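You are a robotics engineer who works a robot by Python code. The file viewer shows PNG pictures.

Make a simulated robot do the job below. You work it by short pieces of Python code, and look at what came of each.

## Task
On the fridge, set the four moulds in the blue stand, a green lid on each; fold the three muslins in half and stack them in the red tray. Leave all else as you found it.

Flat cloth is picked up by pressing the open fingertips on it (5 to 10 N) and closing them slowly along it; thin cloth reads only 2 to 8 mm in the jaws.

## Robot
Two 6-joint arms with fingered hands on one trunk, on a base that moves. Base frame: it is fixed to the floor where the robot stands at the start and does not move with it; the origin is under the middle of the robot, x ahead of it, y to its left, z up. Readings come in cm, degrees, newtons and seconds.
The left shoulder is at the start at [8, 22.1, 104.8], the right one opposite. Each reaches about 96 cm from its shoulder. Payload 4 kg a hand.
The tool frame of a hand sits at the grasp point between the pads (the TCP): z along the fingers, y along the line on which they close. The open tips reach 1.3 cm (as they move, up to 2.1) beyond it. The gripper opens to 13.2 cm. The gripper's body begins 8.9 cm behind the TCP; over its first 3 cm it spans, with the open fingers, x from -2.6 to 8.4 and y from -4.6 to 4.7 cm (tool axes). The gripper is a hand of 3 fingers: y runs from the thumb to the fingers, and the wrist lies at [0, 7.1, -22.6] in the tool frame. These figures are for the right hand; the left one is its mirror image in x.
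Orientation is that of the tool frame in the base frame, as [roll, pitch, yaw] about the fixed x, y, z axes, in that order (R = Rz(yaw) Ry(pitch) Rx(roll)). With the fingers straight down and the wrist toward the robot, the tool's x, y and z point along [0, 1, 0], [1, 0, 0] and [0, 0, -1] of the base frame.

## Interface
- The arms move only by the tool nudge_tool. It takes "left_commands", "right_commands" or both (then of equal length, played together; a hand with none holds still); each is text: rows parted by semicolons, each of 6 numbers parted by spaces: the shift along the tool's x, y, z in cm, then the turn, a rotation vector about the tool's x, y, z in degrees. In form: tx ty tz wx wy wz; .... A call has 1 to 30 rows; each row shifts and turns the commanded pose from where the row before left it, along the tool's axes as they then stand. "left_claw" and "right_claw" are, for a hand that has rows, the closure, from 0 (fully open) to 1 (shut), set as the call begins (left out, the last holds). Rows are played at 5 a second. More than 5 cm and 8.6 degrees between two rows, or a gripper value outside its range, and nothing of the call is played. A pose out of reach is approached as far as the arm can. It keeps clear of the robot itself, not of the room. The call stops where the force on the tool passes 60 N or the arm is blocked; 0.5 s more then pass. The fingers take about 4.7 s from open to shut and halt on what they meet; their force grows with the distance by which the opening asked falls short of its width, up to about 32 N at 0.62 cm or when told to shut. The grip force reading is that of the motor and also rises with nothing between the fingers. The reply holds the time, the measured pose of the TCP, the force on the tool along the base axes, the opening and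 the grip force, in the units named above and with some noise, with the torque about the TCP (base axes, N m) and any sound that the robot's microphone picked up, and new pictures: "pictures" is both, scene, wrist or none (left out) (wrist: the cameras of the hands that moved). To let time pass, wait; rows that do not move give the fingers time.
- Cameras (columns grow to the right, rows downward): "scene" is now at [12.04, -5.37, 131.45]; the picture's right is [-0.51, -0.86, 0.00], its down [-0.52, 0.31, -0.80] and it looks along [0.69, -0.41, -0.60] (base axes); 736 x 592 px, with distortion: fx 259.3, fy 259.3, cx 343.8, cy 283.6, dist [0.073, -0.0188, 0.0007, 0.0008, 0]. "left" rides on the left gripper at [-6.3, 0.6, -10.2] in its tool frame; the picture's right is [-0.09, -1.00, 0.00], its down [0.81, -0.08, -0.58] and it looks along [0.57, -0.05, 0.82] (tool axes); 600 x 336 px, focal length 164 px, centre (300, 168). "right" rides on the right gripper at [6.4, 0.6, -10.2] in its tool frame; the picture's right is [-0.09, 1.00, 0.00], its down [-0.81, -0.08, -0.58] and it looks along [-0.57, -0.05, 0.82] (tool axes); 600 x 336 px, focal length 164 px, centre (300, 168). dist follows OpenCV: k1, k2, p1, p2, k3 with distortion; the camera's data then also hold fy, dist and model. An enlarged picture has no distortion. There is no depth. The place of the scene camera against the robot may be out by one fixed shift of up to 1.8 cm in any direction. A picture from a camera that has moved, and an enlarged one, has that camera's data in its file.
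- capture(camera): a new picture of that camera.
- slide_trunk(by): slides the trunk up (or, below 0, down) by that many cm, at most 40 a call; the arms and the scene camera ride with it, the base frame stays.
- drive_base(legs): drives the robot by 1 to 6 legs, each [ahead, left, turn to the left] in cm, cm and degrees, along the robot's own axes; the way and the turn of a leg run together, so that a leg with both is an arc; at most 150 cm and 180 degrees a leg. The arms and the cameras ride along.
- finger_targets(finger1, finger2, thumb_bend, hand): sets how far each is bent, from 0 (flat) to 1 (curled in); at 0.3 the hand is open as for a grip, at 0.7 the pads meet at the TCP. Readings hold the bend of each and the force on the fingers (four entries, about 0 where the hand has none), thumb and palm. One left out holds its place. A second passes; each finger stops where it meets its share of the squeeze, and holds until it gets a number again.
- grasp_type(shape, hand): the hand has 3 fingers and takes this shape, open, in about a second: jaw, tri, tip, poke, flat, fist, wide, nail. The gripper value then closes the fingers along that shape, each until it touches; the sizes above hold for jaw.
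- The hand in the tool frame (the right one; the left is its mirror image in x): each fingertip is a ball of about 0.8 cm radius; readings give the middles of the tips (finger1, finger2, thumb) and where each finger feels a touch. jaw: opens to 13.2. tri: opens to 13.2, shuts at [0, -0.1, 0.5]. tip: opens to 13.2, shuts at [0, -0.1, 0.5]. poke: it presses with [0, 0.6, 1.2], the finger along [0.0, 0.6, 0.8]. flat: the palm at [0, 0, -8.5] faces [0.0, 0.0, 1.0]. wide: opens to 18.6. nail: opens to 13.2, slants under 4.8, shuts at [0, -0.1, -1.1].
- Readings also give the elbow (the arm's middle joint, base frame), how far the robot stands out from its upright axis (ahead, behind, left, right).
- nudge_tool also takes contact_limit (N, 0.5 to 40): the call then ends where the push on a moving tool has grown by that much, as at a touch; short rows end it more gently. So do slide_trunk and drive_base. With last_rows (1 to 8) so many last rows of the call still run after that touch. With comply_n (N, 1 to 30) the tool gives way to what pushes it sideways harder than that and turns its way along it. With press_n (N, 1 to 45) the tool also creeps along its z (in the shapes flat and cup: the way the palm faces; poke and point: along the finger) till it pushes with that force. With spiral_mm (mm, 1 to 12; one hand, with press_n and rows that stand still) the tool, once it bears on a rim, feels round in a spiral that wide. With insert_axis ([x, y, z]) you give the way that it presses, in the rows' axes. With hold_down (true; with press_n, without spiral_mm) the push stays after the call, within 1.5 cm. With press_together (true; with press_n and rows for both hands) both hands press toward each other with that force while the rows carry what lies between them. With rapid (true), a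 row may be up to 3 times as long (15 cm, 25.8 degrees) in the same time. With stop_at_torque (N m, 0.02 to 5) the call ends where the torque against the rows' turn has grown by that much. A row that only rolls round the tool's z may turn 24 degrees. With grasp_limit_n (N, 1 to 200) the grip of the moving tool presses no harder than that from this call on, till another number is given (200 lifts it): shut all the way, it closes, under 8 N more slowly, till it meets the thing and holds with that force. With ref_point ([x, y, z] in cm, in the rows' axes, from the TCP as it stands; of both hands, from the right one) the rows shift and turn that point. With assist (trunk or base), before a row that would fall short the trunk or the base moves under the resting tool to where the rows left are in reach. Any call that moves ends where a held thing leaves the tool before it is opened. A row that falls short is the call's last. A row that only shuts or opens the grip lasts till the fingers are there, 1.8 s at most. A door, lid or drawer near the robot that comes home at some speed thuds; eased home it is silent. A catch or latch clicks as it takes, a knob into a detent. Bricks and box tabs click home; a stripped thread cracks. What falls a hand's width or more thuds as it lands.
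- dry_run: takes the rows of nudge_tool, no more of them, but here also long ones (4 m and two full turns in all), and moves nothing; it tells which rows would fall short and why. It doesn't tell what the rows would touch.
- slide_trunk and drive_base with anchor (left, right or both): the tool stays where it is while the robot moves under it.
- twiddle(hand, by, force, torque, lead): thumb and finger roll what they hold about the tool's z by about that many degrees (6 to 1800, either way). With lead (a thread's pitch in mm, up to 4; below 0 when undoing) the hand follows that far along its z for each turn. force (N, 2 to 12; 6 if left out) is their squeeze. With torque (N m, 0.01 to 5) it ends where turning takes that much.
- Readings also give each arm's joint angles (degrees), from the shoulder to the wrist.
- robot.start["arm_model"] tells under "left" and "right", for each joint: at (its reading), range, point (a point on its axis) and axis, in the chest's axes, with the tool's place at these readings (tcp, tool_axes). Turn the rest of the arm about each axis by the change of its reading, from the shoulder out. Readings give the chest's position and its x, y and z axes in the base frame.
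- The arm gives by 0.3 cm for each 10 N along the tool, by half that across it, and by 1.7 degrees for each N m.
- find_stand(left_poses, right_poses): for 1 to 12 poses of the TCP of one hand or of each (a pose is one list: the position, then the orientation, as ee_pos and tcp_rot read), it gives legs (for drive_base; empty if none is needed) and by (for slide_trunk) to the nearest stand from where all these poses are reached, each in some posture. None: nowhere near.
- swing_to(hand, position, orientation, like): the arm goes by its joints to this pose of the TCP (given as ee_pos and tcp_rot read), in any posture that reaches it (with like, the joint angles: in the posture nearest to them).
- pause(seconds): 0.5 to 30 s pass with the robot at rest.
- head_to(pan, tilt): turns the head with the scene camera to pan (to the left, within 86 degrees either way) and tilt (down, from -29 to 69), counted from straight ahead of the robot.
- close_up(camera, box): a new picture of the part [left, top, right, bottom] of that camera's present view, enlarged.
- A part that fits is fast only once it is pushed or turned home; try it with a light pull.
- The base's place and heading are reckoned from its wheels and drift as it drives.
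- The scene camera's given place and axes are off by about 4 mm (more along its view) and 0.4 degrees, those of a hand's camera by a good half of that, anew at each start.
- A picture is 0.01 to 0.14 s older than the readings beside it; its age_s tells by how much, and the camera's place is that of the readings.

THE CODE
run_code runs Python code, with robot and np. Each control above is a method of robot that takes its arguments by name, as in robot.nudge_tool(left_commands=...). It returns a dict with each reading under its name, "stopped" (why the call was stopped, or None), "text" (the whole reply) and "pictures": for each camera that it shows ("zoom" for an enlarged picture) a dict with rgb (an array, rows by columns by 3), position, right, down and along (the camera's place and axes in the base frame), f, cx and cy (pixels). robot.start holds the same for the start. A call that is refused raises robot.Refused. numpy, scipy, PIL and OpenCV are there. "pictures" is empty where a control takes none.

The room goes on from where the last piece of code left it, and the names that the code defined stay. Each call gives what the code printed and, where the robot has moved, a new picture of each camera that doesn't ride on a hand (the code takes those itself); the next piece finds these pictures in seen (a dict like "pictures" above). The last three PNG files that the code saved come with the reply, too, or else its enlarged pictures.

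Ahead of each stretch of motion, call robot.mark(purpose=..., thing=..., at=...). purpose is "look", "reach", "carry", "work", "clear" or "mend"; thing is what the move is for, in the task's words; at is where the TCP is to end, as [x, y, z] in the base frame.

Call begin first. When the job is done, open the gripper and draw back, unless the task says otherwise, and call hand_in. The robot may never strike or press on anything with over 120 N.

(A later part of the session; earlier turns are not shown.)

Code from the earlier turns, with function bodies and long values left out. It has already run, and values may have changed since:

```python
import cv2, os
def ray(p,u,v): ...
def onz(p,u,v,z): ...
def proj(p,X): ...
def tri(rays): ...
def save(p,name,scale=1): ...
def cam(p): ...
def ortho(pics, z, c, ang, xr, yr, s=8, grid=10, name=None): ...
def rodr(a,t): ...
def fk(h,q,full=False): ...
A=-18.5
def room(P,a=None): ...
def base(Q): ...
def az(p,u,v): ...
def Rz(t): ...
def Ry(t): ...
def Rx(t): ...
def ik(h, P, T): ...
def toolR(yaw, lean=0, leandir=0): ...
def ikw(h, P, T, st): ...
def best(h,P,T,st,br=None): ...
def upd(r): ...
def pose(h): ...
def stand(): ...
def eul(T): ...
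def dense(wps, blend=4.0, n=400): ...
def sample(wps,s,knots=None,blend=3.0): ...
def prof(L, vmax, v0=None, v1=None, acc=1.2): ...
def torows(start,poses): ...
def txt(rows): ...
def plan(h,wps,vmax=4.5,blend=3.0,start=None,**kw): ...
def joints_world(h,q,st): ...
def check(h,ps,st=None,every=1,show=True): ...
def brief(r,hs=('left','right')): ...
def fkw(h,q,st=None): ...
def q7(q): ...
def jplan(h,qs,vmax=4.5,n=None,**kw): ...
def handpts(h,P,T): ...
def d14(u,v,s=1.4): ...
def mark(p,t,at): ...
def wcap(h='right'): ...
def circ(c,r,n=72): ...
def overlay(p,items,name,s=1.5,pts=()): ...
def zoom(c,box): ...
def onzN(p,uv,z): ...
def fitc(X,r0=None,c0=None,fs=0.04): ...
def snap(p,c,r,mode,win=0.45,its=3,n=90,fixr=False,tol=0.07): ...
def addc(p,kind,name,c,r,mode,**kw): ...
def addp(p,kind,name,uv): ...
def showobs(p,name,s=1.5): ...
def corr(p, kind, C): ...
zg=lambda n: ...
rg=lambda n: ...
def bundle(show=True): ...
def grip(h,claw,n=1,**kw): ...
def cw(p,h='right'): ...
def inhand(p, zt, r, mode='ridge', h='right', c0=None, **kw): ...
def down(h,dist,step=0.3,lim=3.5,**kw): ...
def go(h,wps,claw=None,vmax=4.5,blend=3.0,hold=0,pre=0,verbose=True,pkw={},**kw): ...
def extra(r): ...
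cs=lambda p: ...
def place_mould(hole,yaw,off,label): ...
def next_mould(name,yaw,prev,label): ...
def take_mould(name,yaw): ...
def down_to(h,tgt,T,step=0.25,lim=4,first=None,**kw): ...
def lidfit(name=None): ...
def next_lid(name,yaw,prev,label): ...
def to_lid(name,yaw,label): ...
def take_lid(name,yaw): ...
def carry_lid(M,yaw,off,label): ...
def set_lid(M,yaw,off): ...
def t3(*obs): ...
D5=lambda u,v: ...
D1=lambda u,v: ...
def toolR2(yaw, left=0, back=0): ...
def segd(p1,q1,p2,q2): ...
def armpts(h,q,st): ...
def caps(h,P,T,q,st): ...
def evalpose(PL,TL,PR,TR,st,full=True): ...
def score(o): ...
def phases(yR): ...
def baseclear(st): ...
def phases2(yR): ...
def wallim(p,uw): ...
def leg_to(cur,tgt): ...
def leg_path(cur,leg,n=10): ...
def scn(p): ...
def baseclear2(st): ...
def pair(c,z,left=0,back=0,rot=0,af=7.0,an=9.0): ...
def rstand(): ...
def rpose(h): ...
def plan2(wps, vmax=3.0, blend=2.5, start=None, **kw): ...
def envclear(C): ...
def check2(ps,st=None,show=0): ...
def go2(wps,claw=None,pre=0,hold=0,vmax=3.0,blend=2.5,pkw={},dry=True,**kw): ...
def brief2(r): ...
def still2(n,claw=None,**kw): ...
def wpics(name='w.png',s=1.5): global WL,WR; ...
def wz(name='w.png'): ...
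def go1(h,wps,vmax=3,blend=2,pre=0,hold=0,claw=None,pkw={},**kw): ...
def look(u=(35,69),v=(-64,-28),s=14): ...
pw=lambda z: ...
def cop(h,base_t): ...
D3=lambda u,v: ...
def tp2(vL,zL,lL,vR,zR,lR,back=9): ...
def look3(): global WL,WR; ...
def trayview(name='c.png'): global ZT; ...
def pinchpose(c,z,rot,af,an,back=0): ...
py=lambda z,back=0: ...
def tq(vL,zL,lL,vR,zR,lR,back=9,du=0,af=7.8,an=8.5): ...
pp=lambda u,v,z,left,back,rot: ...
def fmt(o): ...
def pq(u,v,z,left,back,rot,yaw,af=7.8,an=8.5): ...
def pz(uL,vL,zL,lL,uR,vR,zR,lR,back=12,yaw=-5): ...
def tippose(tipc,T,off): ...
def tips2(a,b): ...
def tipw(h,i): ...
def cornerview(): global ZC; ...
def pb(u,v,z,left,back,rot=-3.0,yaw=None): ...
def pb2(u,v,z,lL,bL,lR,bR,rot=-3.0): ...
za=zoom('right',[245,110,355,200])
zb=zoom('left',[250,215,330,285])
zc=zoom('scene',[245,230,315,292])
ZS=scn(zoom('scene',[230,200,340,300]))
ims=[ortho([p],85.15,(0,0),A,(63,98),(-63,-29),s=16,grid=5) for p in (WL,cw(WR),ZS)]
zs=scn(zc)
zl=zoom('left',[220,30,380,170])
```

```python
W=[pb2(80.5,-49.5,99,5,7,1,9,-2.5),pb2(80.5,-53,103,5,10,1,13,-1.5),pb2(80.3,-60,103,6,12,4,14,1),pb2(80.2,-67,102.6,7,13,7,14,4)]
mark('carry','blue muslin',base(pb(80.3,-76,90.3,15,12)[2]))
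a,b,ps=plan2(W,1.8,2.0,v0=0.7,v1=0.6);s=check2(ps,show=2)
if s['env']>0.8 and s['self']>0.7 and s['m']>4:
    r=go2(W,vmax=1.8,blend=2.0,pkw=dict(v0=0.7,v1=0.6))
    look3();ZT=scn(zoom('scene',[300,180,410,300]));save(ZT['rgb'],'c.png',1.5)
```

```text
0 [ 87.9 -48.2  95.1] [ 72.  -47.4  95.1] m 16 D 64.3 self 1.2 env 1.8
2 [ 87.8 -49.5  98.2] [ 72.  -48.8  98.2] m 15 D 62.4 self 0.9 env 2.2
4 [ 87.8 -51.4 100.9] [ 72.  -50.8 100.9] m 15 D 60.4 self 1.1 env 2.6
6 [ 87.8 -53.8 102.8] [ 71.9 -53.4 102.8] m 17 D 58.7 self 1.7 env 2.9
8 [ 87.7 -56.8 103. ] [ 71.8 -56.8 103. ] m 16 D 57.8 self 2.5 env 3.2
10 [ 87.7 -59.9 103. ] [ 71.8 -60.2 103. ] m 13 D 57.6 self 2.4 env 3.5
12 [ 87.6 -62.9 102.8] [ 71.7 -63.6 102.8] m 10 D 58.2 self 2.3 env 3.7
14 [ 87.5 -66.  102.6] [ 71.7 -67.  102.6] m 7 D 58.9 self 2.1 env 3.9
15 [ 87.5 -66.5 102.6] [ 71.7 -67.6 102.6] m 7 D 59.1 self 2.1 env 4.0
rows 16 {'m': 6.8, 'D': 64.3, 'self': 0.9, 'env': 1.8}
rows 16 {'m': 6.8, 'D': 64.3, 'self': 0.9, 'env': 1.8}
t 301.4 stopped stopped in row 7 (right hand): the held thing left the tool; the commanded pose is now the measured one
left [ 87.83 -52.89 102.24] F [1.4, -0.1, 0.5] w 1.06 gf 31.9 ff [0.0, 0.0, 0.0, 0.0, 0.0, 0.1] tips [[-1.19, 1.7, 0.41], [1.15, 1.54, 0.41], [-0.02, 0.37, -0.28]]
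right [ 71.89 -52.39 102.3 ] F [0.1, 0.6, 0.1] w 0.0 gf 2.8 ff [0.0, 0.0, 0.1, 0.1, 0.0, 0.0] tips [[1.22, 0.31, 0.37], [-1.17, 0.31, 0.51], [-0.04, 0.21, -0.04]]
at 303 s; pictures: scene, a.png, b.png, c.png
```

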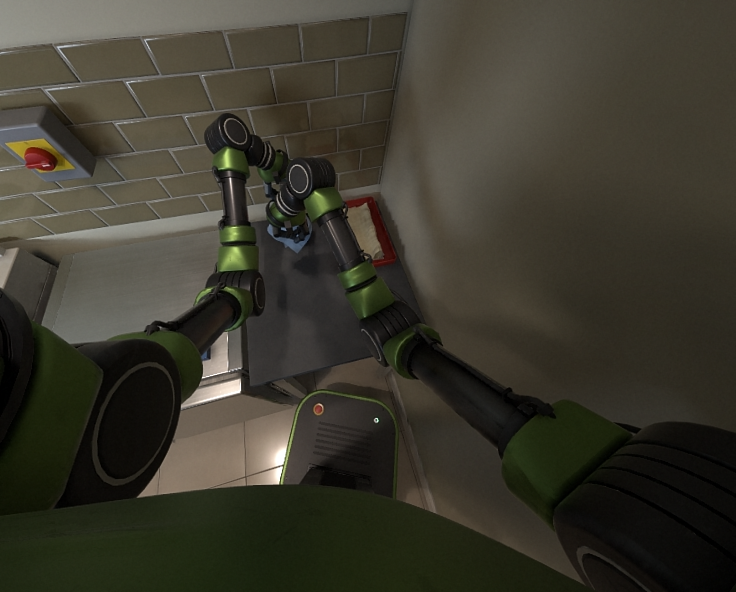

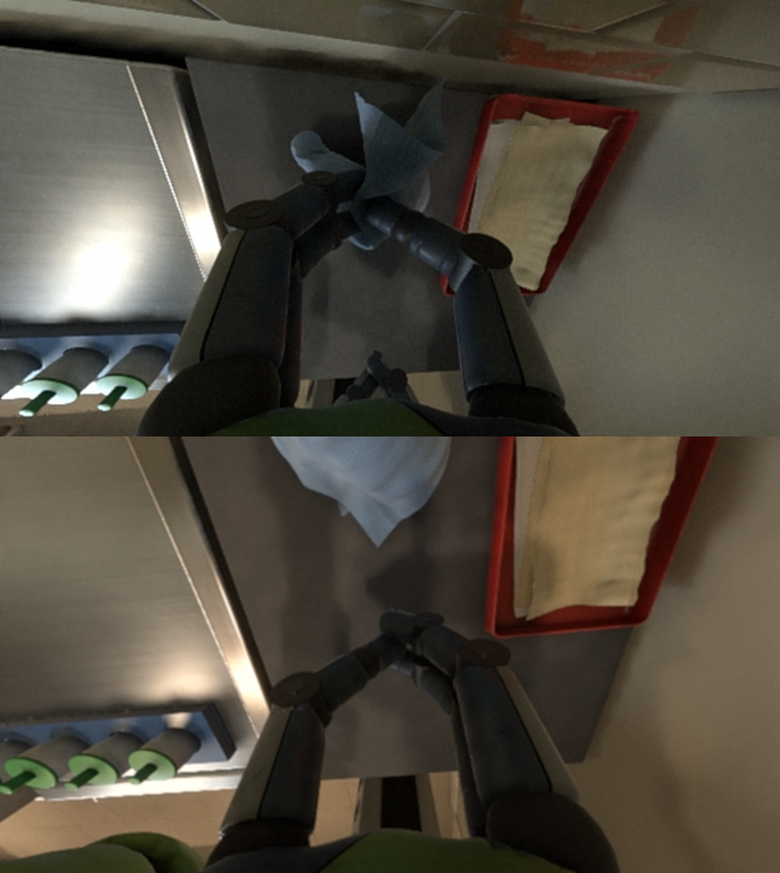

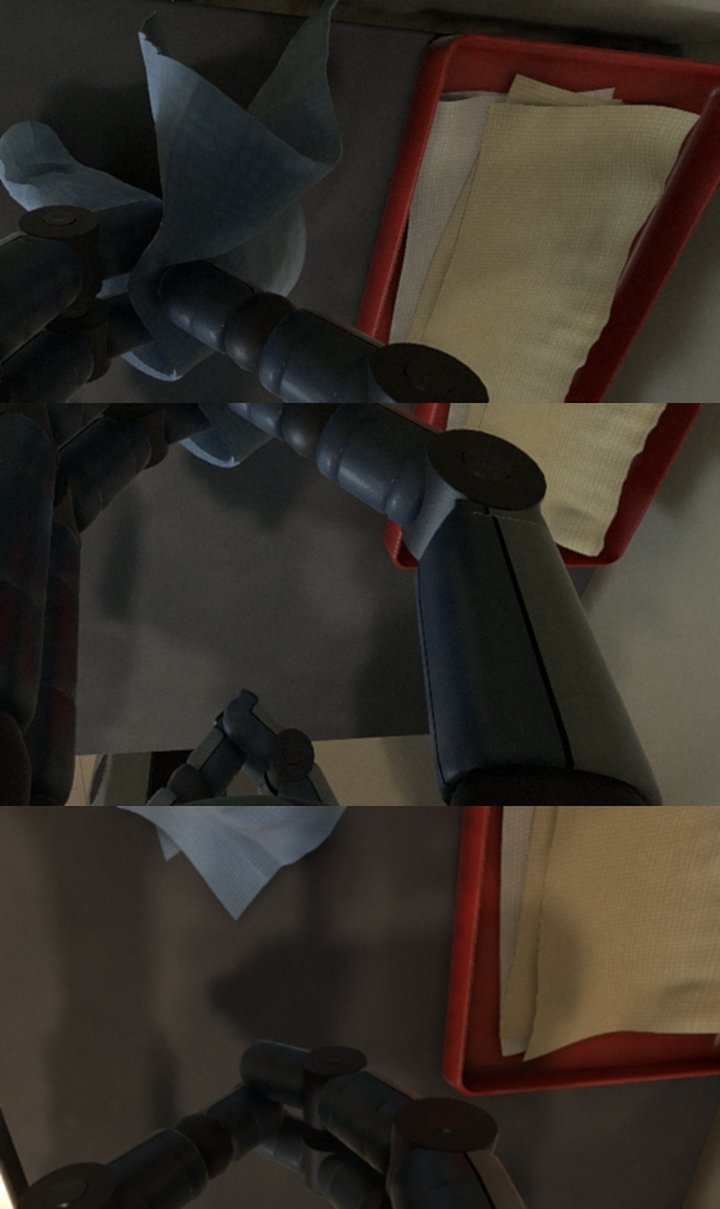

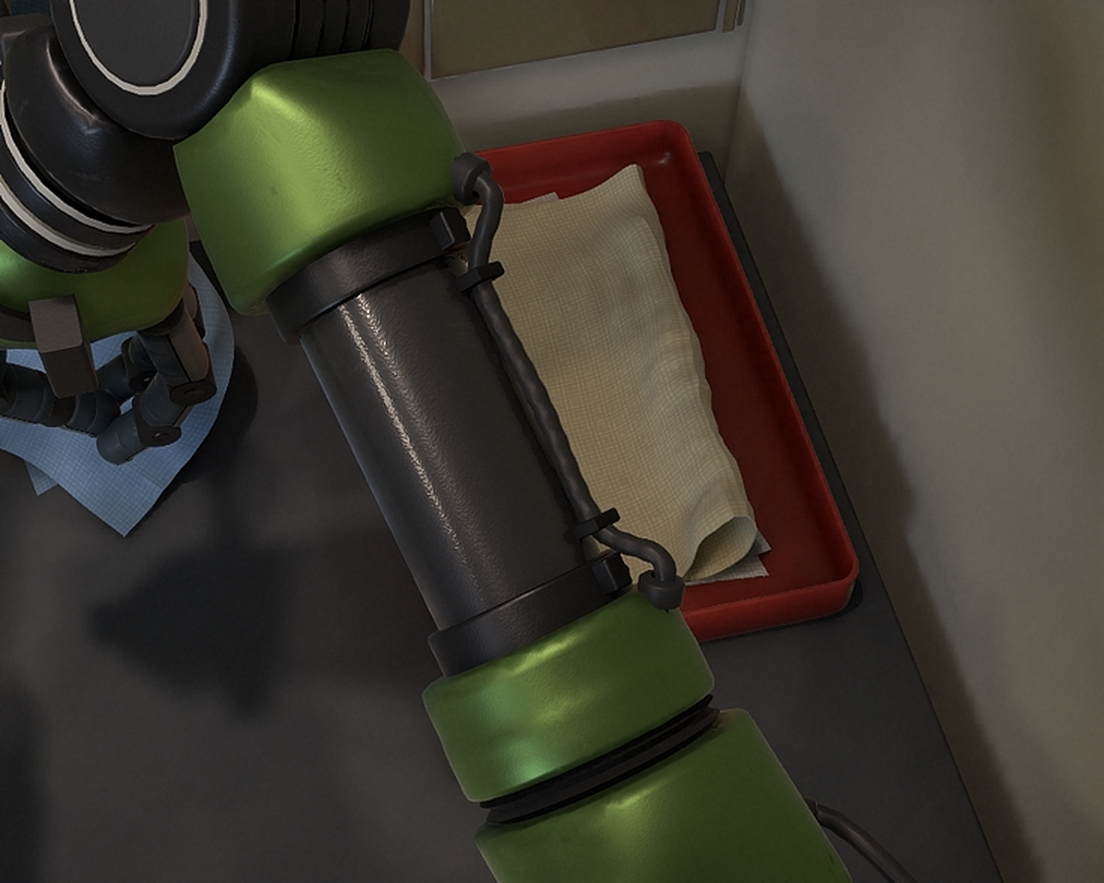

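```python
za=zoom('left',[200,40,370,210]);zb=cw(zoom('right',[190,0,370,100]));zc=scn(zoom('scene',[255,200,330,265]))
save(np.vstack([za['rgb'],zb['rgb']]),'a.png',1.5);save(zc['rgb'],'b.png',1.4)
ims=[ortho([p],85.15,(0,0),A,(68,98),(-65,-35),s=16,grid=5) for p in (WL,cw(WR),zc)];save(np.hstack(ims),'c.png')
```

```text
at 303 s; pictures: a.png, b.png, c.png
```

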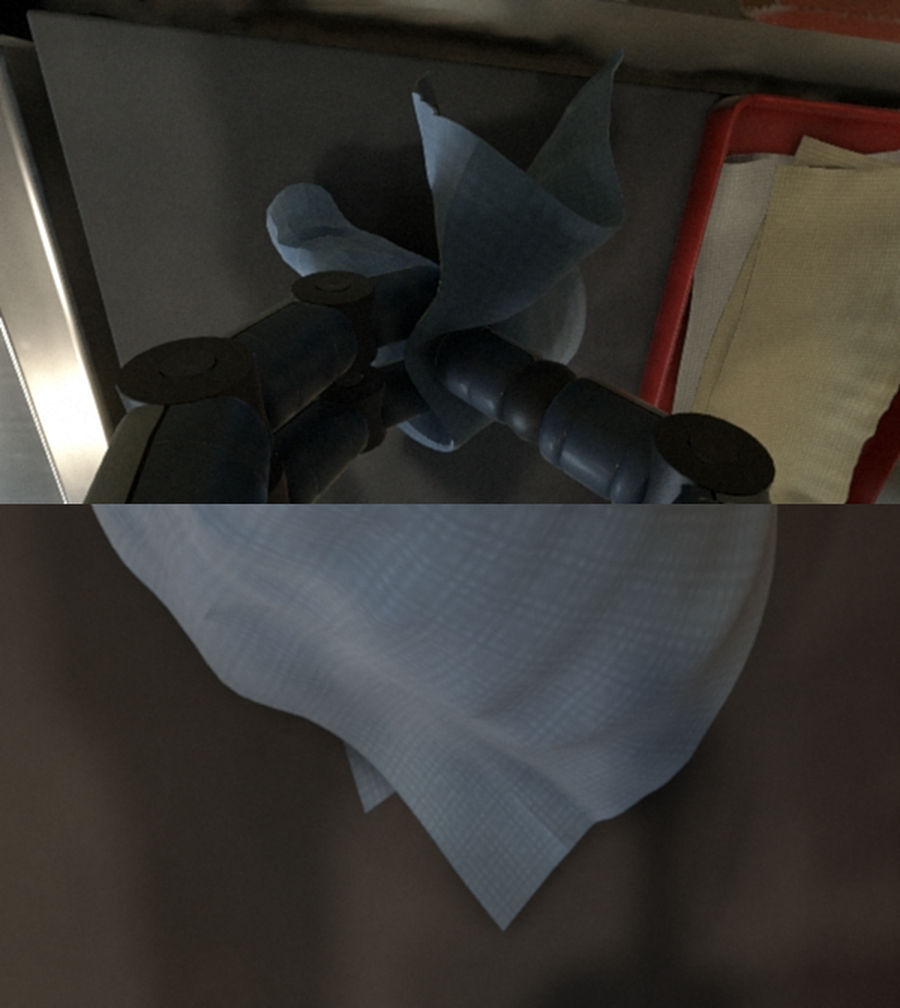

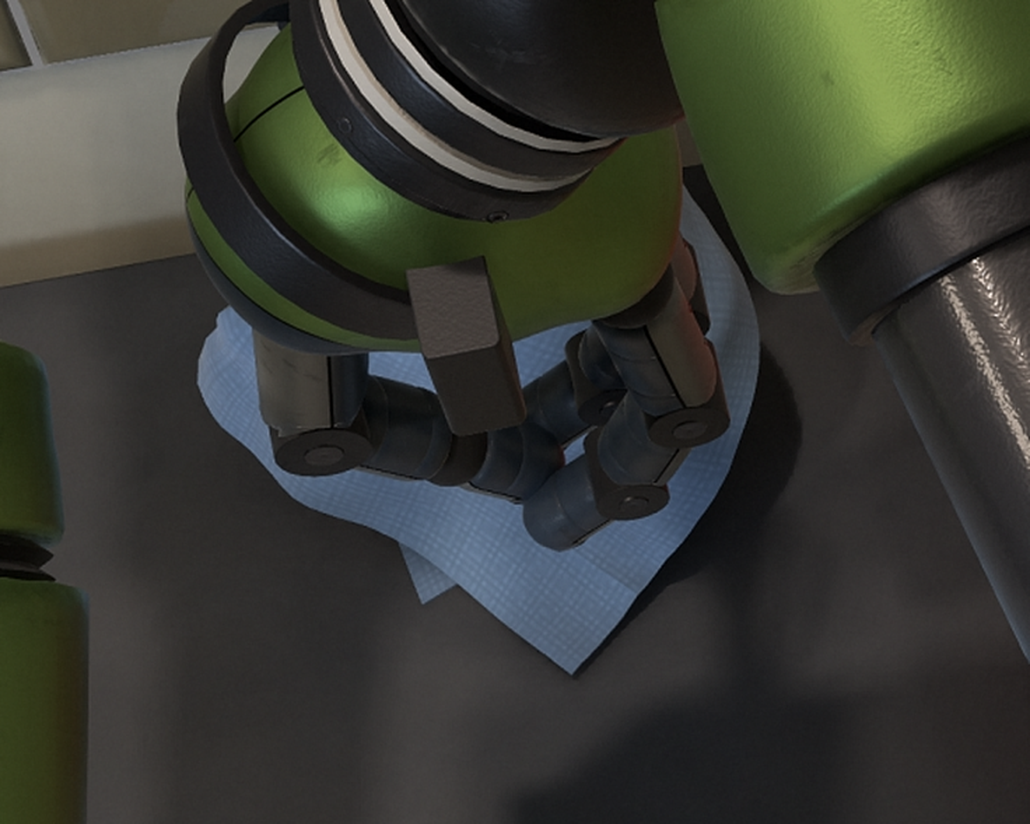

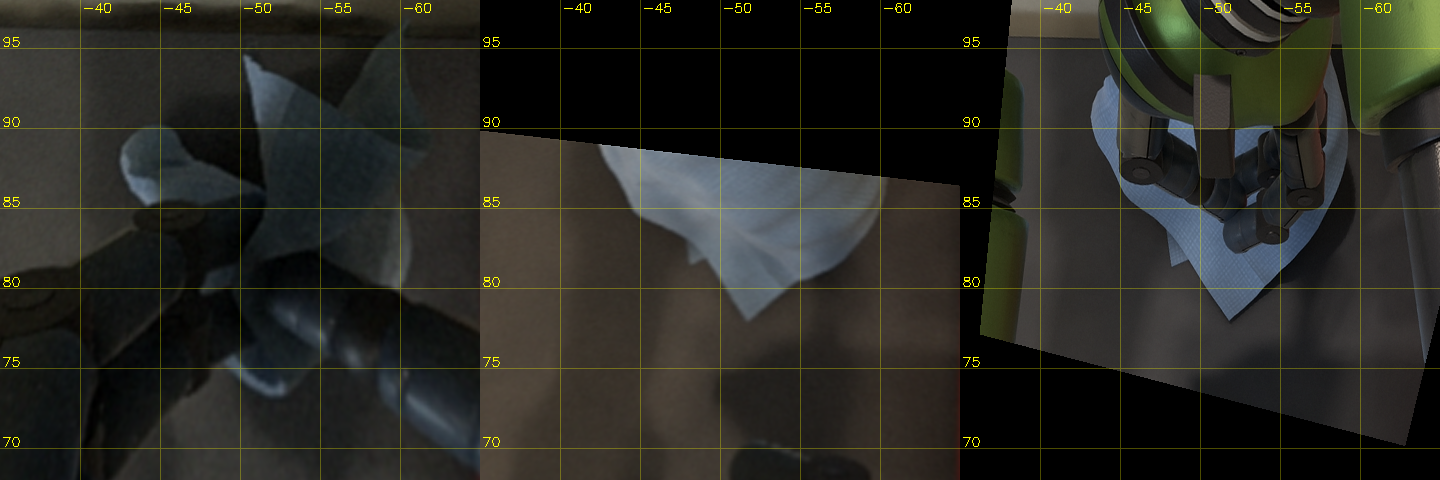

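```python
def hang(G,b,left=0,ret=0,s=15.9,rot=0,dv=0):
    TL=Rz(rot)@toolR2(90,left,b);TR=Rz(rot)@toolR2(-90,left,b);G=np.array(G,float)
    return G,TL,G-s*TR[:,0]-ret*TR[:,2]+np.array([0,dv,0]),TR
for G in [(80,-54,110),(82,-57,110),(84,-57,110),(80,-60,110)]:
  for b_ in (40,48):
    for l_ in (0,8):
        print(G,b_,l_,hang(G,b_,l_,7)[2].round(1),fmt(evalpose(*hang(G,b_,l_,7),rstand())),'|',fmt(evalpose(*hang(G,b_,l_,0),rstand())))
```

```text
(80, -54, 110) 40 0 [ 63.3 -54.  105.1] m 21.7 D 42.6 self 1.1 env 7.8 | m 21.7 D 48.7 self 3.1 env 7.8
(80, -54, 110) 40 8 [ 63.3 -54.7 105.2] m 20.9 D 42.9 self 2.1 env 7.8 | m 20.9 D 48.6 self 3.1 env 7.8
(80, -54, 110) 48 0 [ 64.2 -54.  102.9] m 19.1 D 43.2 self 2.0 env 7.8 | m 19.1 D 49.8 self 3.1 env 7.8
(80, -54, 110) 48 8 [ 64.2 -55.  102.9] m 18.6 D 43.2 self 2.7 env 7.8 | m 18.6 D 49.5 self 3.1 env 7.8
(82, -57, 110) 40 0 [ 65.3 -57.  105.1] m 26.2 D 43.6 self 1.8 env 7.8 | m 26.2 D 49.7 self 3.1 env 7.8
(82, -57, 110) 40 8 [ 65.3 -57.7 105.2] m 25.5 D 43.7 self 2.7 env 7.8 | m 26.2 D 49.6 self 3.1 env 7.8
(82, -57, 110) 48 0 [ 66.2 -57.  102.9] m 24.6 D 44.1 self 2.7 env 7.8 | m 24.6 D 50.8 self 3.1 env 7.8
(82, -57, 110) 48 8 [ 66.2 -58.  102.9] m 23.8 D 44.0 self 2.7 env 7.8 | m 23.8 D 50.5 self 3.1 env 7.8
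(84, -57, 110) 40 0 [ 67.3 -57.  105.1] m 27.2 D 45.4 self 1.7 env 7.8 | m 27.2 D 51.5 self 3.1 env 7.8
(84, -57, 110) 40 8 [ 67.3 -57.7 105.2] m 26.5 D 45.5 self 2.7 env 7.8 | m 29.8 D 51.3 self 3.1 env 7.8
(84, -57, 110) 48 0 [ 68.2 -57.  102.9] m 28.0 D 45.9 self 2.7 env 7.8 | m 28.0 D 52.5 self 3.1 env 7.8
(84, -57, 110) 48 8 [ 68.2 -58.  102.9] m 27.3 D 45.8 self 2.7 env 7.8 | m 27.3 D 52.2 self 3.1 env 7.8
(80, -60, 110) 40 0 [ 63.3 -60.  105.1] m 24.4 D 42.2 self 2.5 env 7.8 | m 26.3 D 47.4 self 3.1 env 7.8
(80, -60, 110) 40 8 [ 63.3 -60.7 105.2] m 23.1 D 41.5 self 2.7 env 7.8 | m 24.9 D 47.2 self 3.1 env 7.8
(80, -60, 110) 48 0 [ 64.2 -60.  102.9] m 23.8 D 41.8 self 2.7 env 7.8 | m 23.8 D 48.6 self 3.1 env 7.8
(80, -60, 110) 48 8 [ 64.2 -61.  102.9] m 22.8 D 41.6 self 2.7 env 7.8 | m 22.8 D 48.2 self 3.1 env 7.8
at 303 s; pictures: none, as the robot has not moved
```

```python
G=(81,-54,110);BH=46
W=[hang(G,BH,0,6.0)]
mark('mend','blue muslin',base(hang(G,BH,0,0)[2]))
a,b,ps=plan2(W,1.5,2.0,v0=0.7,v1=0.5);s=check2(ps,show=2)
print(np.abs(a[:,3:]).max(),np.abs(b[:,3:]).max())
if s['env']>0.8 and s['self']>0.7 and s['m']>4:
    d=robot.dry_run(left_commands=txt(a),right_commands=txt(b));print(d['text'][:300])
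    if 'every row is in reach' in d['text'] and 'short' not in d['text']:
        r=upd(robot.nudge_tool(left_commands=txt(a),right_commands=txt(b),right_claw=0.47));brief2(r)
        wpics('a.png',1.4);ZT=scn(zoom('scene',[230,150,380,300]));save(ZT['rgb'],'c.png',1.5)
```

```text
0 [ 87.6 -52.9 102.5] [ 71.7 -52.4 102.3] m 16 D 58.7 self 1.4 env 3.3
2 [ 86.7 -53.1 103.5] [ 70.8 -52.7 102.4] m 17 D 56.3 self 1.4 env 5.2
4 [ 85.8 -53.2 104.6] [ 70.  -52.9 102.4] m 18 D 54.1 self 1.4 env 7.1
6 [ 84.8 -53.4 105.6] [ 69.2 -53.1 102.5] m 20 D 51.9 self 1.4 env 7.8
8 [ 83.9 -53.5 106.7] [ 68.3 -53.3 102.5] m 22 D 49.9 self 1.5 env 7.8
10 [ 83.  -53.7 107.7] [ 67.5 -53.5 102.6] m 24 D 48.1 self 1.6 env 7.8
12 [ 82.1 -53.8 108.8] [ 66.6 -53.7 102.7] m 26 D 46.4 self 1.8 env 7.8
14 [ 81.2 -54.  109.8] [ 65.8 -54.  102.7] m 22 D 44.9 self 2.0 env 7.8
15 [ 81. -54. 110.] [ 65.6 -54.  102.7] m 21 D 44.7 self 2.0 env 7.8
rows 16 {'m': 16.3, 'D': 58.7, 'self': 1.4, 'env': 3.3}
2.4594404334227615 2.3046792886953114
every row is in reach
left fingertips at the last pose, as now bent (base frame): [[61.2, -75.7, 110.6], [59.6, -75.4, 108.9], [59.5, -76.5, 110.2]]
right fingertips at the last pose, as now bent (base frame): [[46.1, -72.7, 103.3], [44.6, -72.2, 101.5], [45.2, -71.9, 102.7]]
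t 307.1 stopped None
left [ 80.97 -54.02 109.98] F [2.3, -1.1, 0.7] w 1.04 gf 32.1 ff [0.0, 0.0, 0.1, 0.1, 0.0, 0.0] tips [[-1.19, 1.7, 0.41], [1.15, 1.54, 0.41], [-0.02, 0.37, -0.28]]
right [ 65.65 -54.04 102.69] F [-0.1, 0.1, 1.0] w 7.1 gf 0.1 ff [0.0, 0.0, 0.0, 0.0, 0.0, 0.0] tips [[1.26, 4.36, 0.46], [-1.21, 4.2, 0.67], [-0.02, -4.54, 0.44]]
at 308 s; pictures: scene, a.png, c.png
```

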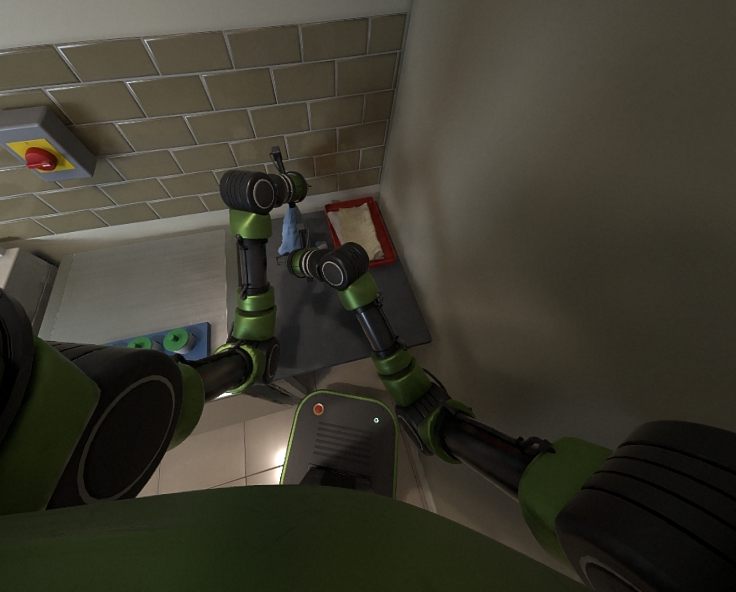

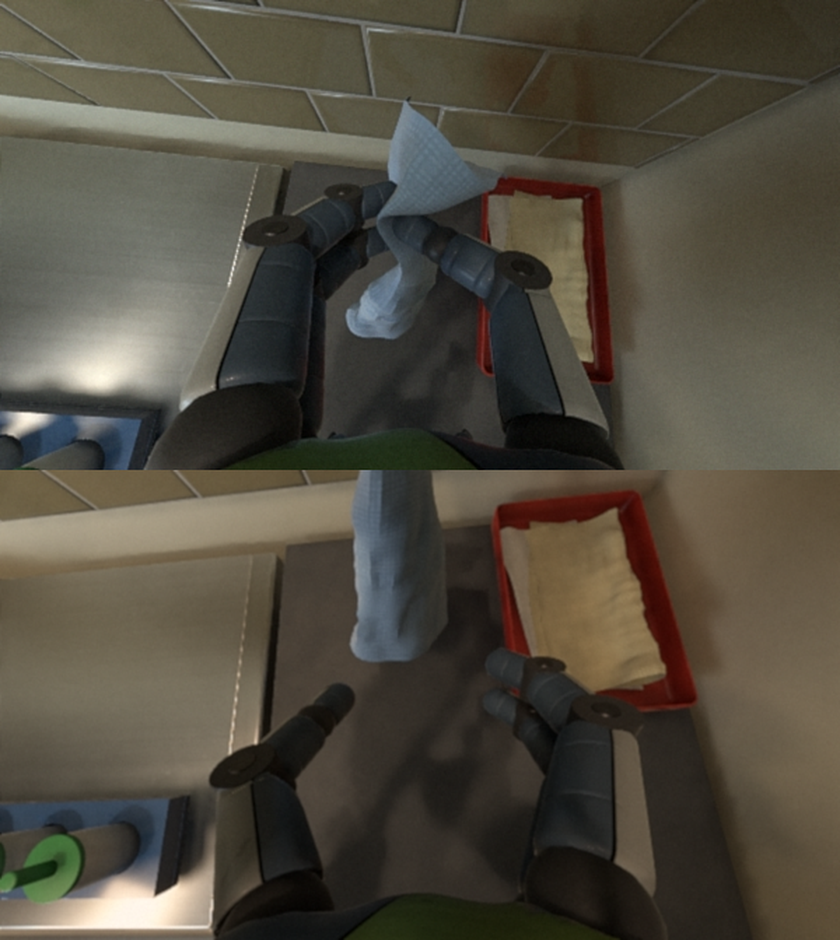

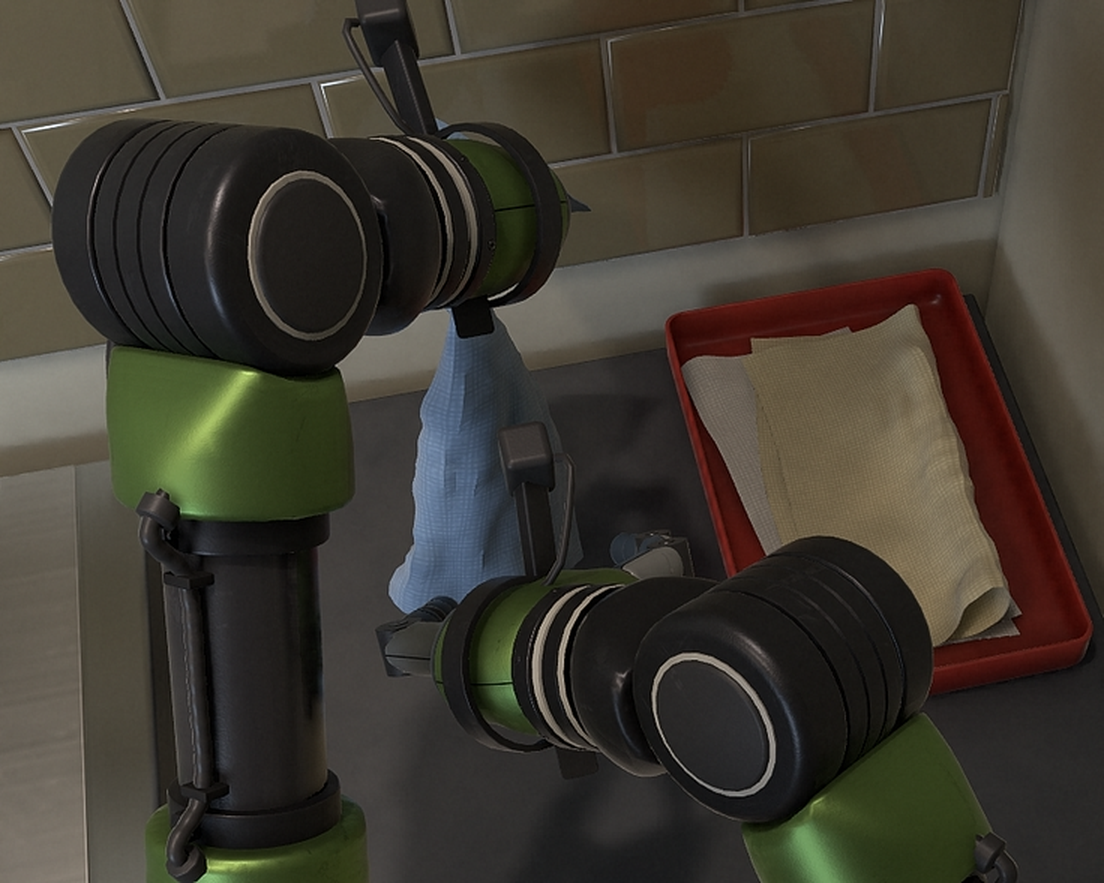

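```python
def enh(im,g=2.2):
    x=im.astype(float);m=cv2.GaussianBlur(x,(0,0),9);return np.clip((m+(x-m)*g)*1.35,0,255).astype(np.uint8)
import cv2
ZR=cw(zoom('right',[225,40,345,150]));ZL=zoom('left',[225,140,345,250]);ZS=scn(zoom('scene',[268,196,318,262]))
save(enh(ZR['rgb']),'a.png',2.0);save(enh(ZL['rgb']),'b.png',2.0);save(enh(ZS['rgb']),'c.png',1.6)
```

```text
at 308 s; pictures: a.png, b.png, c.png
```

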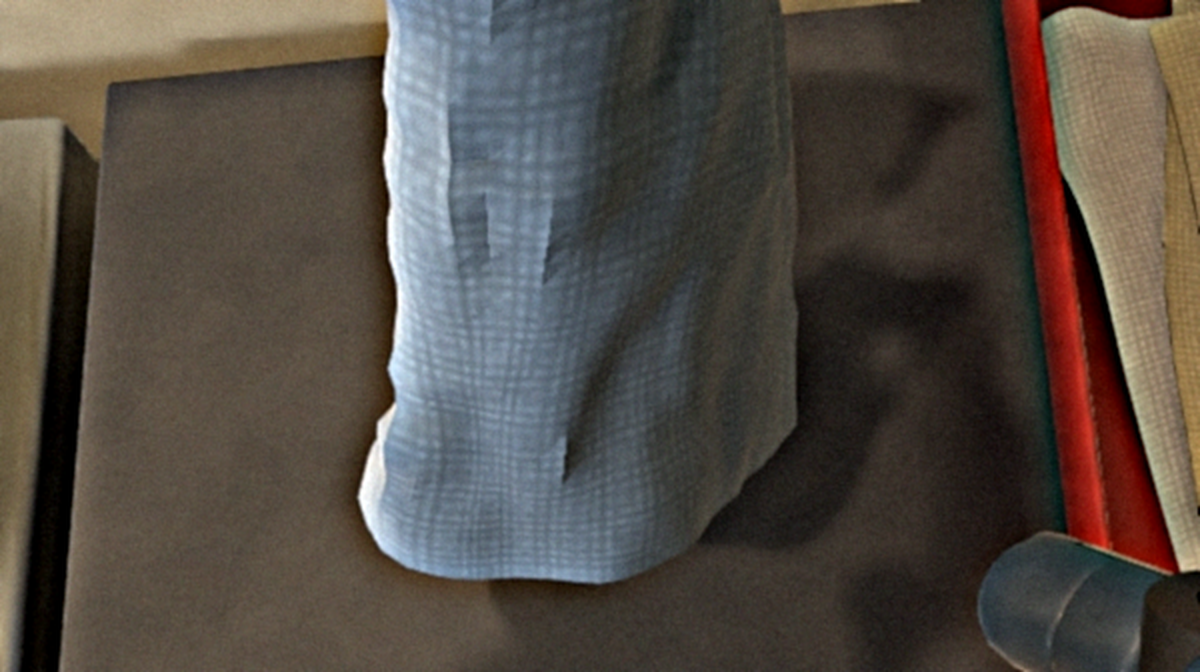

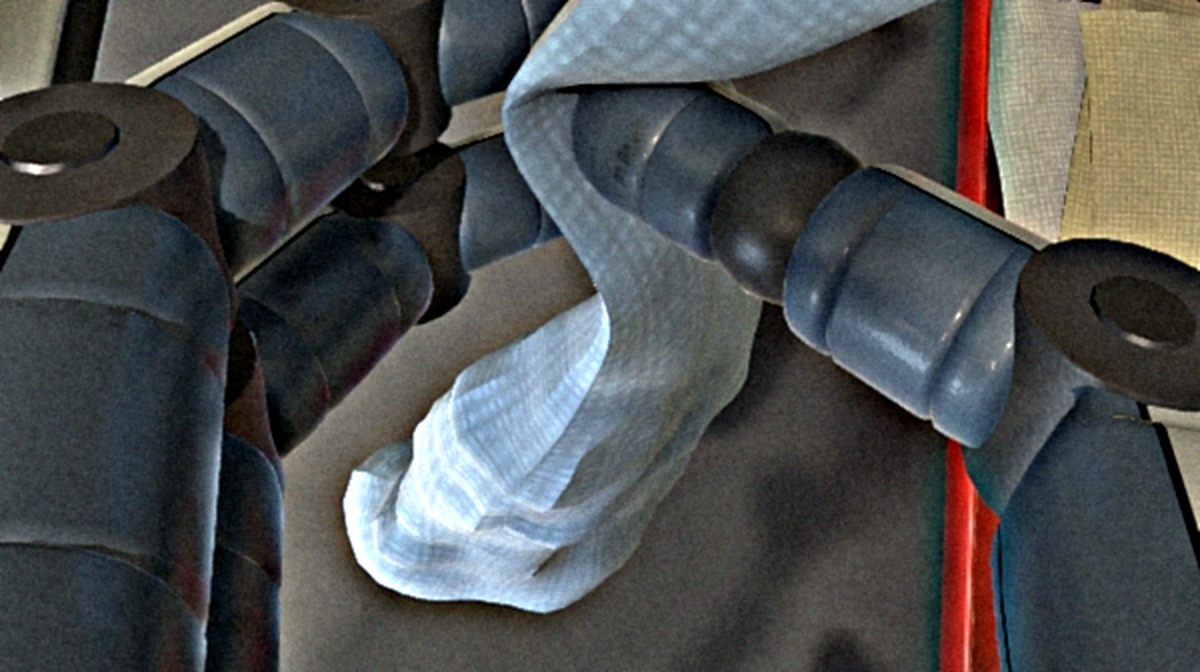

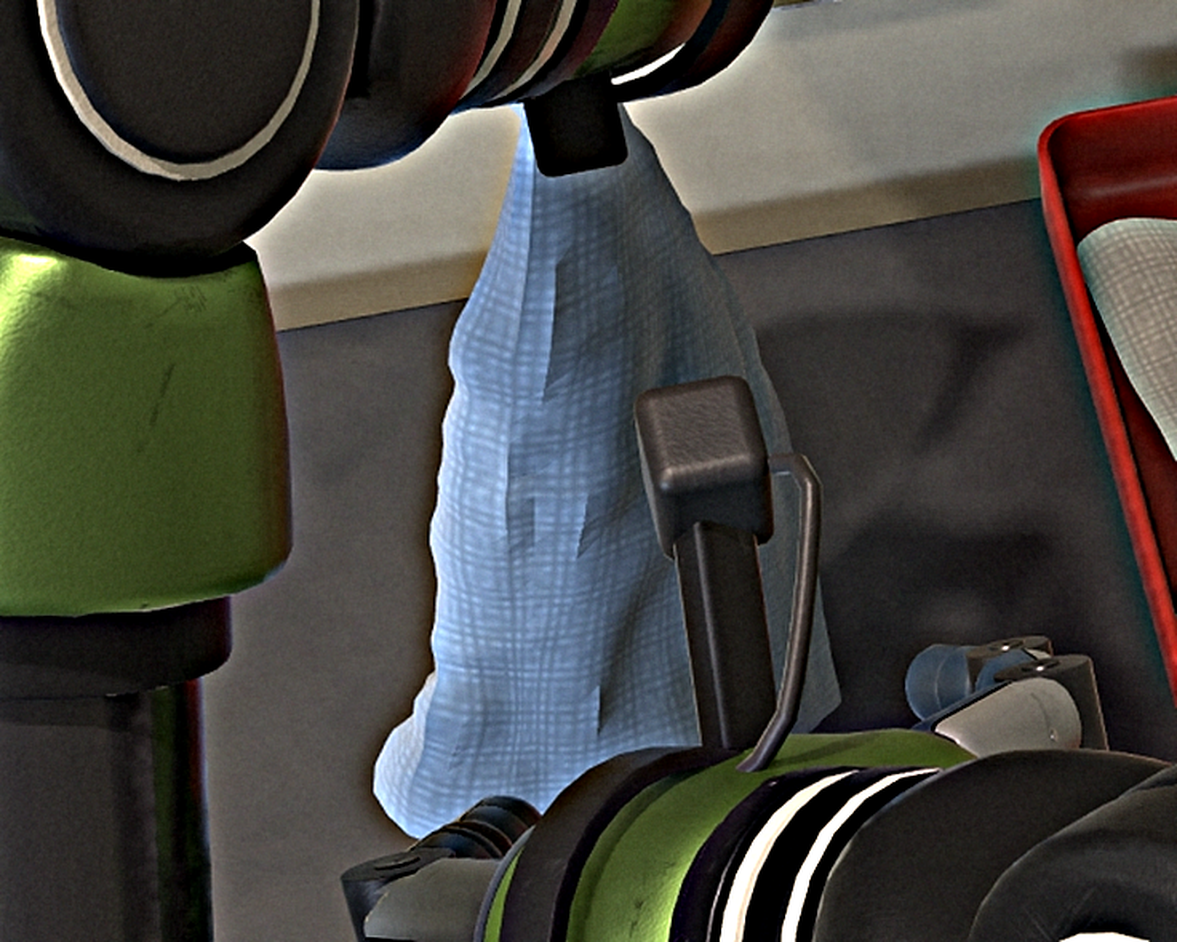

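```python
R_=lambda x,y:(ZR,(x/2,y/2));L_=lambda x,y:(ZL,(x/2,y/2));S_=lambda x,y:(ZS,(x/1.6,y/1.6))
pts={'crease_low':[R_(565,483),S_(598,737),L_(532,577)],'crease_mid':[R_(545,283),S_(579,558)],'cm2':[R_(488,258),S_(535,533)],'cm3':[R_(453,247),S_(507,545)],'c_up':[R_(491,40),S_(545,400)],
'hem_left':[R_(358,497),L_(344,505),S_(373,785)],'hem_vertex':[R_(603,584),L_(547,612)],'hem_l2':[R_(410,570),L_(400,597)],'NR':[R_(797,425),S_(840,703)],'NR3':[R_(797,425),L_(747,375)],'hem_r':[R_(700,540),L_(638,545)]}
Gp=rpose('left')[0]+rpose('left')[1]@np.array([0,1,0.]);print('grip',Gp.round(1))
for k,o in pts.items():
    X,e=t3(*o);print(k,X.round(1),e,'dist from grip %.1f'%np.linalg.norm(X-Gp))
```

```text
grip [ 81. -53. 110.]
crease_low [ 72.7 -51.6  95.6] 0.05 dist from grip 16.6
crease_mid [ 74.3 -52.1  99.5] 0.02 dist from grip 12.5
cm2 [ 74.1 -51.4 100.6] 0.08 dist from grip 11.7
cm3 [ 74.4 -50.7 100.3] 0.08 dist from grip 11.9
c_up [ 75.2 -52.2 103.2] 0.05 dist from grip 8.9
hem_left [ 73.9 -46.5  93.9] 0.08 dist from grip 18.7
hem_vertex [ 71.4 -51.9  93.4] 0.04 dist from grip 19.1
hem_l2 [ 71.8 -48.1  94.3] 0.15 dist from grip 18.8
NR [ 78.  -57.   87.9] 0.04 dist from grip 22.6
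NR3 [ 77.7 -57.2  88.4] 0.23 dist from grip 22.2
hem_r [ 72.9 -54.2  91.9] 0.02 dist from grip 19.8
at 308 s; pictures: none, as the robot has not moved
```

```python
F0=np.array([72.8,-50.35,96.9]);print(np.linalg.norm(F0-Gp))
ex=(Gp-F0)/np.linalg.norm(Gp-F0)
z0=np.cross(ex,[0,-1,0]);z0/=np.linalg.norm(z0)
if z0[0]<0:z0=-z0
yr=np.cross(z0,ex)   # tool y (to the right)
print(ex.round(3),z0.round(3),yr.round(3))
yw=np.radians(15);zt=z0*np.cos(yw)+yr*np.sin(yw);yt=np.cross(zt,ex);TG=np.c_[ex,yt,zt]
mid=F0+2.1*z0+0.65*yr;PG=mid-0.45*zt;print(PG.round(2),np.linalg.norm(PG-rpose('left')[0]))
PL,TL=rpose('left')
for ret in (4,0):print(fmt(evalpose(PL,TL,PG-ret*zt,TG,rstand())))
def goR(wps,vmax=1.2,blend=1.0,claw=None,pkw={}):
    PL,TL=rpose('left');a,b,ps=plan2([(PL,TL,p,t) for p,t in wps],vmax,blend,**pkw);s=check2(ps)
    assert s['m']>2 and s['D']<71.5 and s['env']>0.3 and s['self']>0.3,s
    d=robot.dry_run(right_commands=txt(b));assert 'every row is in reach' in d['text'] and 'short' not in d['text'],d['text']
    c={} if claw is None else dict(right_claw=claw)
    r=upd(robot.nudge_tool(right_commands=txt(b),**c));brief2(r);return r
r=goR([(PG-3.6*zt,TG)],claw=0.36,pkw=dict(v0=0.8,v1=0.5))
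wpics('a.png',1.4);ZT=scn(zoom('scene',[250,190,340,280]));save(ZT['rgb'],'c.png',1.3)
```

```text
15.652946508912654
[ 0.52 -0.17  0.84] [ 0.85  0.   -0.53] [-0.09 -0.98 -0.14]
[ 74.16 -50.88  95.94] 15.913873918543585
m 21.6 D 53.6 self -1.0 env 7.8
m 21.6 D 56.7 self 1.3 env 7.8
rows 11 {'m': 21.6, 'D': 53.9, 'self': -0.8, 'env': 7.8}
Traceback (most recent call last):
  File "code147", line 17, in <module>
    r=goR([(PG-3.6*zt,TG)],claw=0.36,pkw=dict(v0=0.8,v1=0.5))
  File "code147", line 13, in goR
    assert s['m']>2 and s['D']<71.5 and s['env']>0.3 and s['self']>0.3,s
           ^^^^^^^^^^^^^^^^^^^^^^^^^^^^^^^^^^^^^^^^^^^^^^^^^^^^^^^^^^^
AssertionError: {'m': np.float64(21.568015681377304), 'D': np.float64(53.86471694600978), 'self': np.float64(-0.78592248869841), 'env': np.float64(7.766035350012444)}
at 308 s; pictures: none, as the robot has not moved
```

```python
def worst(PL,TL,PR,TR):
    st=rstand();o=evalpose(PL,TL,PR,TR,st);CL=caps('left',PL,TL,o['qL'],st);CR=caps('right',PR,TR,o['qR'],st)
    return sorted([(round(float(segd(a,b,c,d)-r1-r2),1),i,j) for i,(a,b,r1) in enumerate(CL) for j,(c,d,r2) in enumerate(CR)])[:3]
for yaw_ in (15,10,5):
  for pit in (0,8,14):
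    yw=np.radians(yaw_);z_=z0*np.cos(yw)+yr*np.sin(yw);T_=np.c_[ex,np.cross(z_,ex),z_]@Ry(pit);P_=mid-0.45*T_[:,2]
    print(yaw_,pit,T_[:,2].round(2),worst(PL,TL,P_-3.6*T_[:,2],T_),worst(PL,TL,P_,T_))
```

```text
15 0 [ 0.8  -0.26 -0.55] [(-0.8, 1, 2), (-0.3, 1, 1), (2.6, 1, 5)] [(1.3, 1, 2), (1.5, 1, 1), (5.5, 6, 5)]
15 8 [ 0.86 -0.28 -0.43] [(-0.0, 1, 2), (0.3, 1, 1), (3.1, 1, 5)] [(2.0, 1, 2), (2.2, 1, 1), (6.2, 1, 5)]
15 14 [ 0.9  -0.29 -0.33] [(0.7, 1, 2), (1.0, 1, 1), (3.4, 0, 2)] [(2.8, 1, 2), (3.0, 1, 1), (5.9, 0, 1)]
10 0 [ 0.82 -0.17 -0.55] [(1.1, 1, 2), (2.1, 1, 1), (3.5, 1, 5)] [(3.2, 1, 2), (3.5, 1, 1), (5.6, 3, 5)]
10 8 [ 0.88 -0.19 -0.43] [(1.9, 1, 2), (2.7, 1, 1), (4.0, 1, 5)] [(3.9, 1, 2), (4.1, 1, 1), (6.9, 1, 5)]
10 14 [ 0.92 -0.21 -0.33] [(2.6, 1, 2), (3.2, 1, 1), (4.6, 1, 5)] [(4.6, 1, 2), (4.8, 1, 1), (7.3, 1, 5)]
5 0 [ 0.84 -0.09 -0.54] [(2.9, 1, 2), (4.5, 1, 1), (4.8, 1, 5)] [(4.9, 1, 2), (5.5, 1, 1), (5.7, 3, 5)]
5 8 [ 0.9  -0.11 -0.42] [(3.6, 1, 2), (5.0, 1, 1), (5.2, 1, 5)] [(5.6, 1, 2), (6.1, 1, 1), (7.0, 2, 5)]
5 14 [ 0.94 -0.12 -0.32] [(4.4, 1, 2), (5.5, 1, 1), (5.8, 1, 5)] [(6.3, 1, 2), (6.8, 1, 1), (8.1, 2, 5)]
at 308 s; pictures: none, as the robot has not moved
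```

```python
yw=np.radians(10);zt=z0*np.cos(yw)+yr*np.sin(yw);TG=np.c_[ex,np.cross(zt,ex),zt]@Ry(2);zt=TG[:,2];PG=mid-0.45*zt
r=goR([(PG-3.2*zt,TG)],claw=0.36,pkw=dict(v0=0.8,v1=0.5))
wpics('a.png',1.4);ZT=scn(zoom('scene',[250,190,340,280]));save(ZT['rgb'],'c.png',1.3)
```

```text
rows 11 {'m': 21.6, 'D': 53.5, 'self': 1.5, 'env': 7.8}
t 310.3 stopped None
left [ 80.97 -54.01 109.99] F [1.8, -1.2, 1.1] w 1.04 gf 32.5 ff [0.0, 0.0, 0.0, 0.1, 0.0, 0.1] tips [[-1.19, 1.7, 0.41], [1.15, 1.54, 0.41], [-0.02, 0.37, -0.28]]
right [ 71.45 -50.26  97.58] F [-0.4, -0.1, 0.3] w 8.38 gf 0.1 ff [0.0, 0.0, 0.0, 0.0, 0.0, 0.0] tips [[1.18, 5.08, 0.45], [-1.23, 4.96, 0.53], [0.0, -5.05, 0.38]]
at 310 s; pictures: scene, a.png, c.png
```

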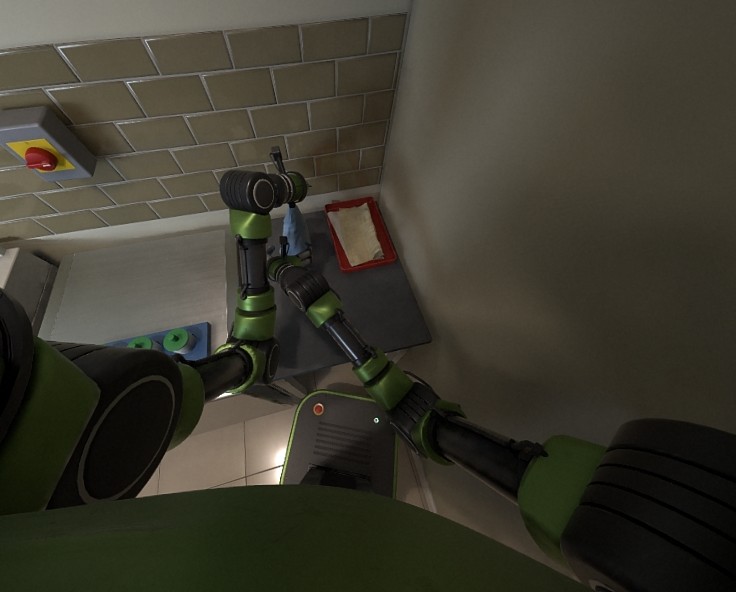

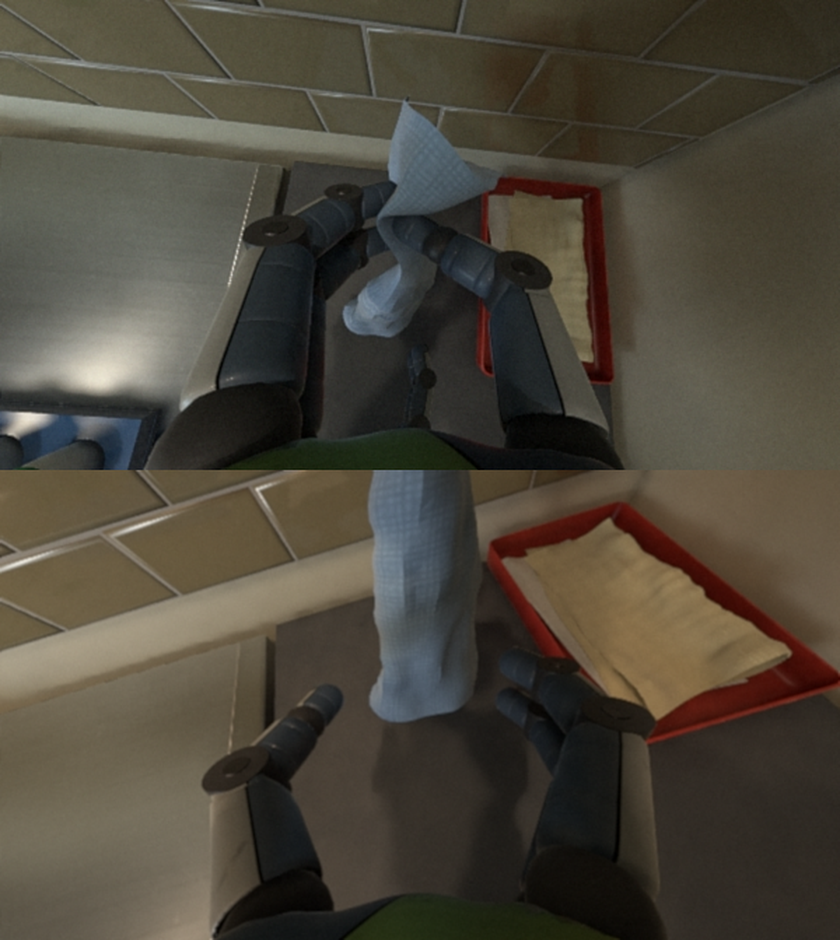

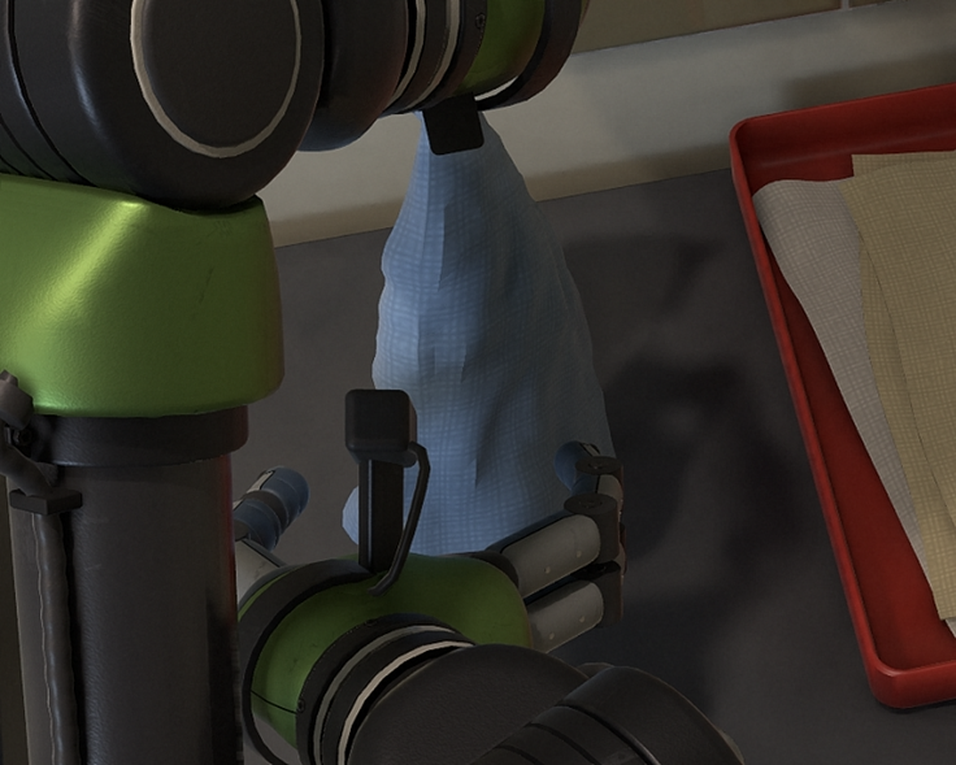

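```python
PG2=PG-0.15*TG[:,1]+0.1*TG[:,2]
r=goR([(PG2,TG)],pkw=dict(v0=0.8,v1=0.5))
za=zoom('right',[200,60,400,220]);zb=zoom('left',[215,160,335,260]);save(np.vstack([za['rgb'],zb['rgb']]),'a.png',1.6)
```

```text
rows 4 {'m': 21.6, 'D': 56.3, 'self': 1.8, 'env': 7.8}
t 311.6 stopped None
left [ 80.98 -54.01 109.98] F [2.3, -1.3, 0.9] w 1.04 gf 31.4 ff [0.1, 0.0, 0.0, 0.1, 0.1, 0.0] tips [[-1.19, 1.7, 0.41], [1.15, 1.54, 0.41], [-0.02, 0.37, -0.28]]
right [ 74.3  -50.77  95.91] F [-0.4, 0.1, 0.4] w 8.38 gf 0.0 ff [0.0, 0.1, 0.0, 0.1, 0.0, 0.0] tips [[1.18, 5.08, 0.45], [-1.23, 4.96, 0.53], [0.0, -5.05, 0.38]]
at 312 s; pictures: scene, a.png
```

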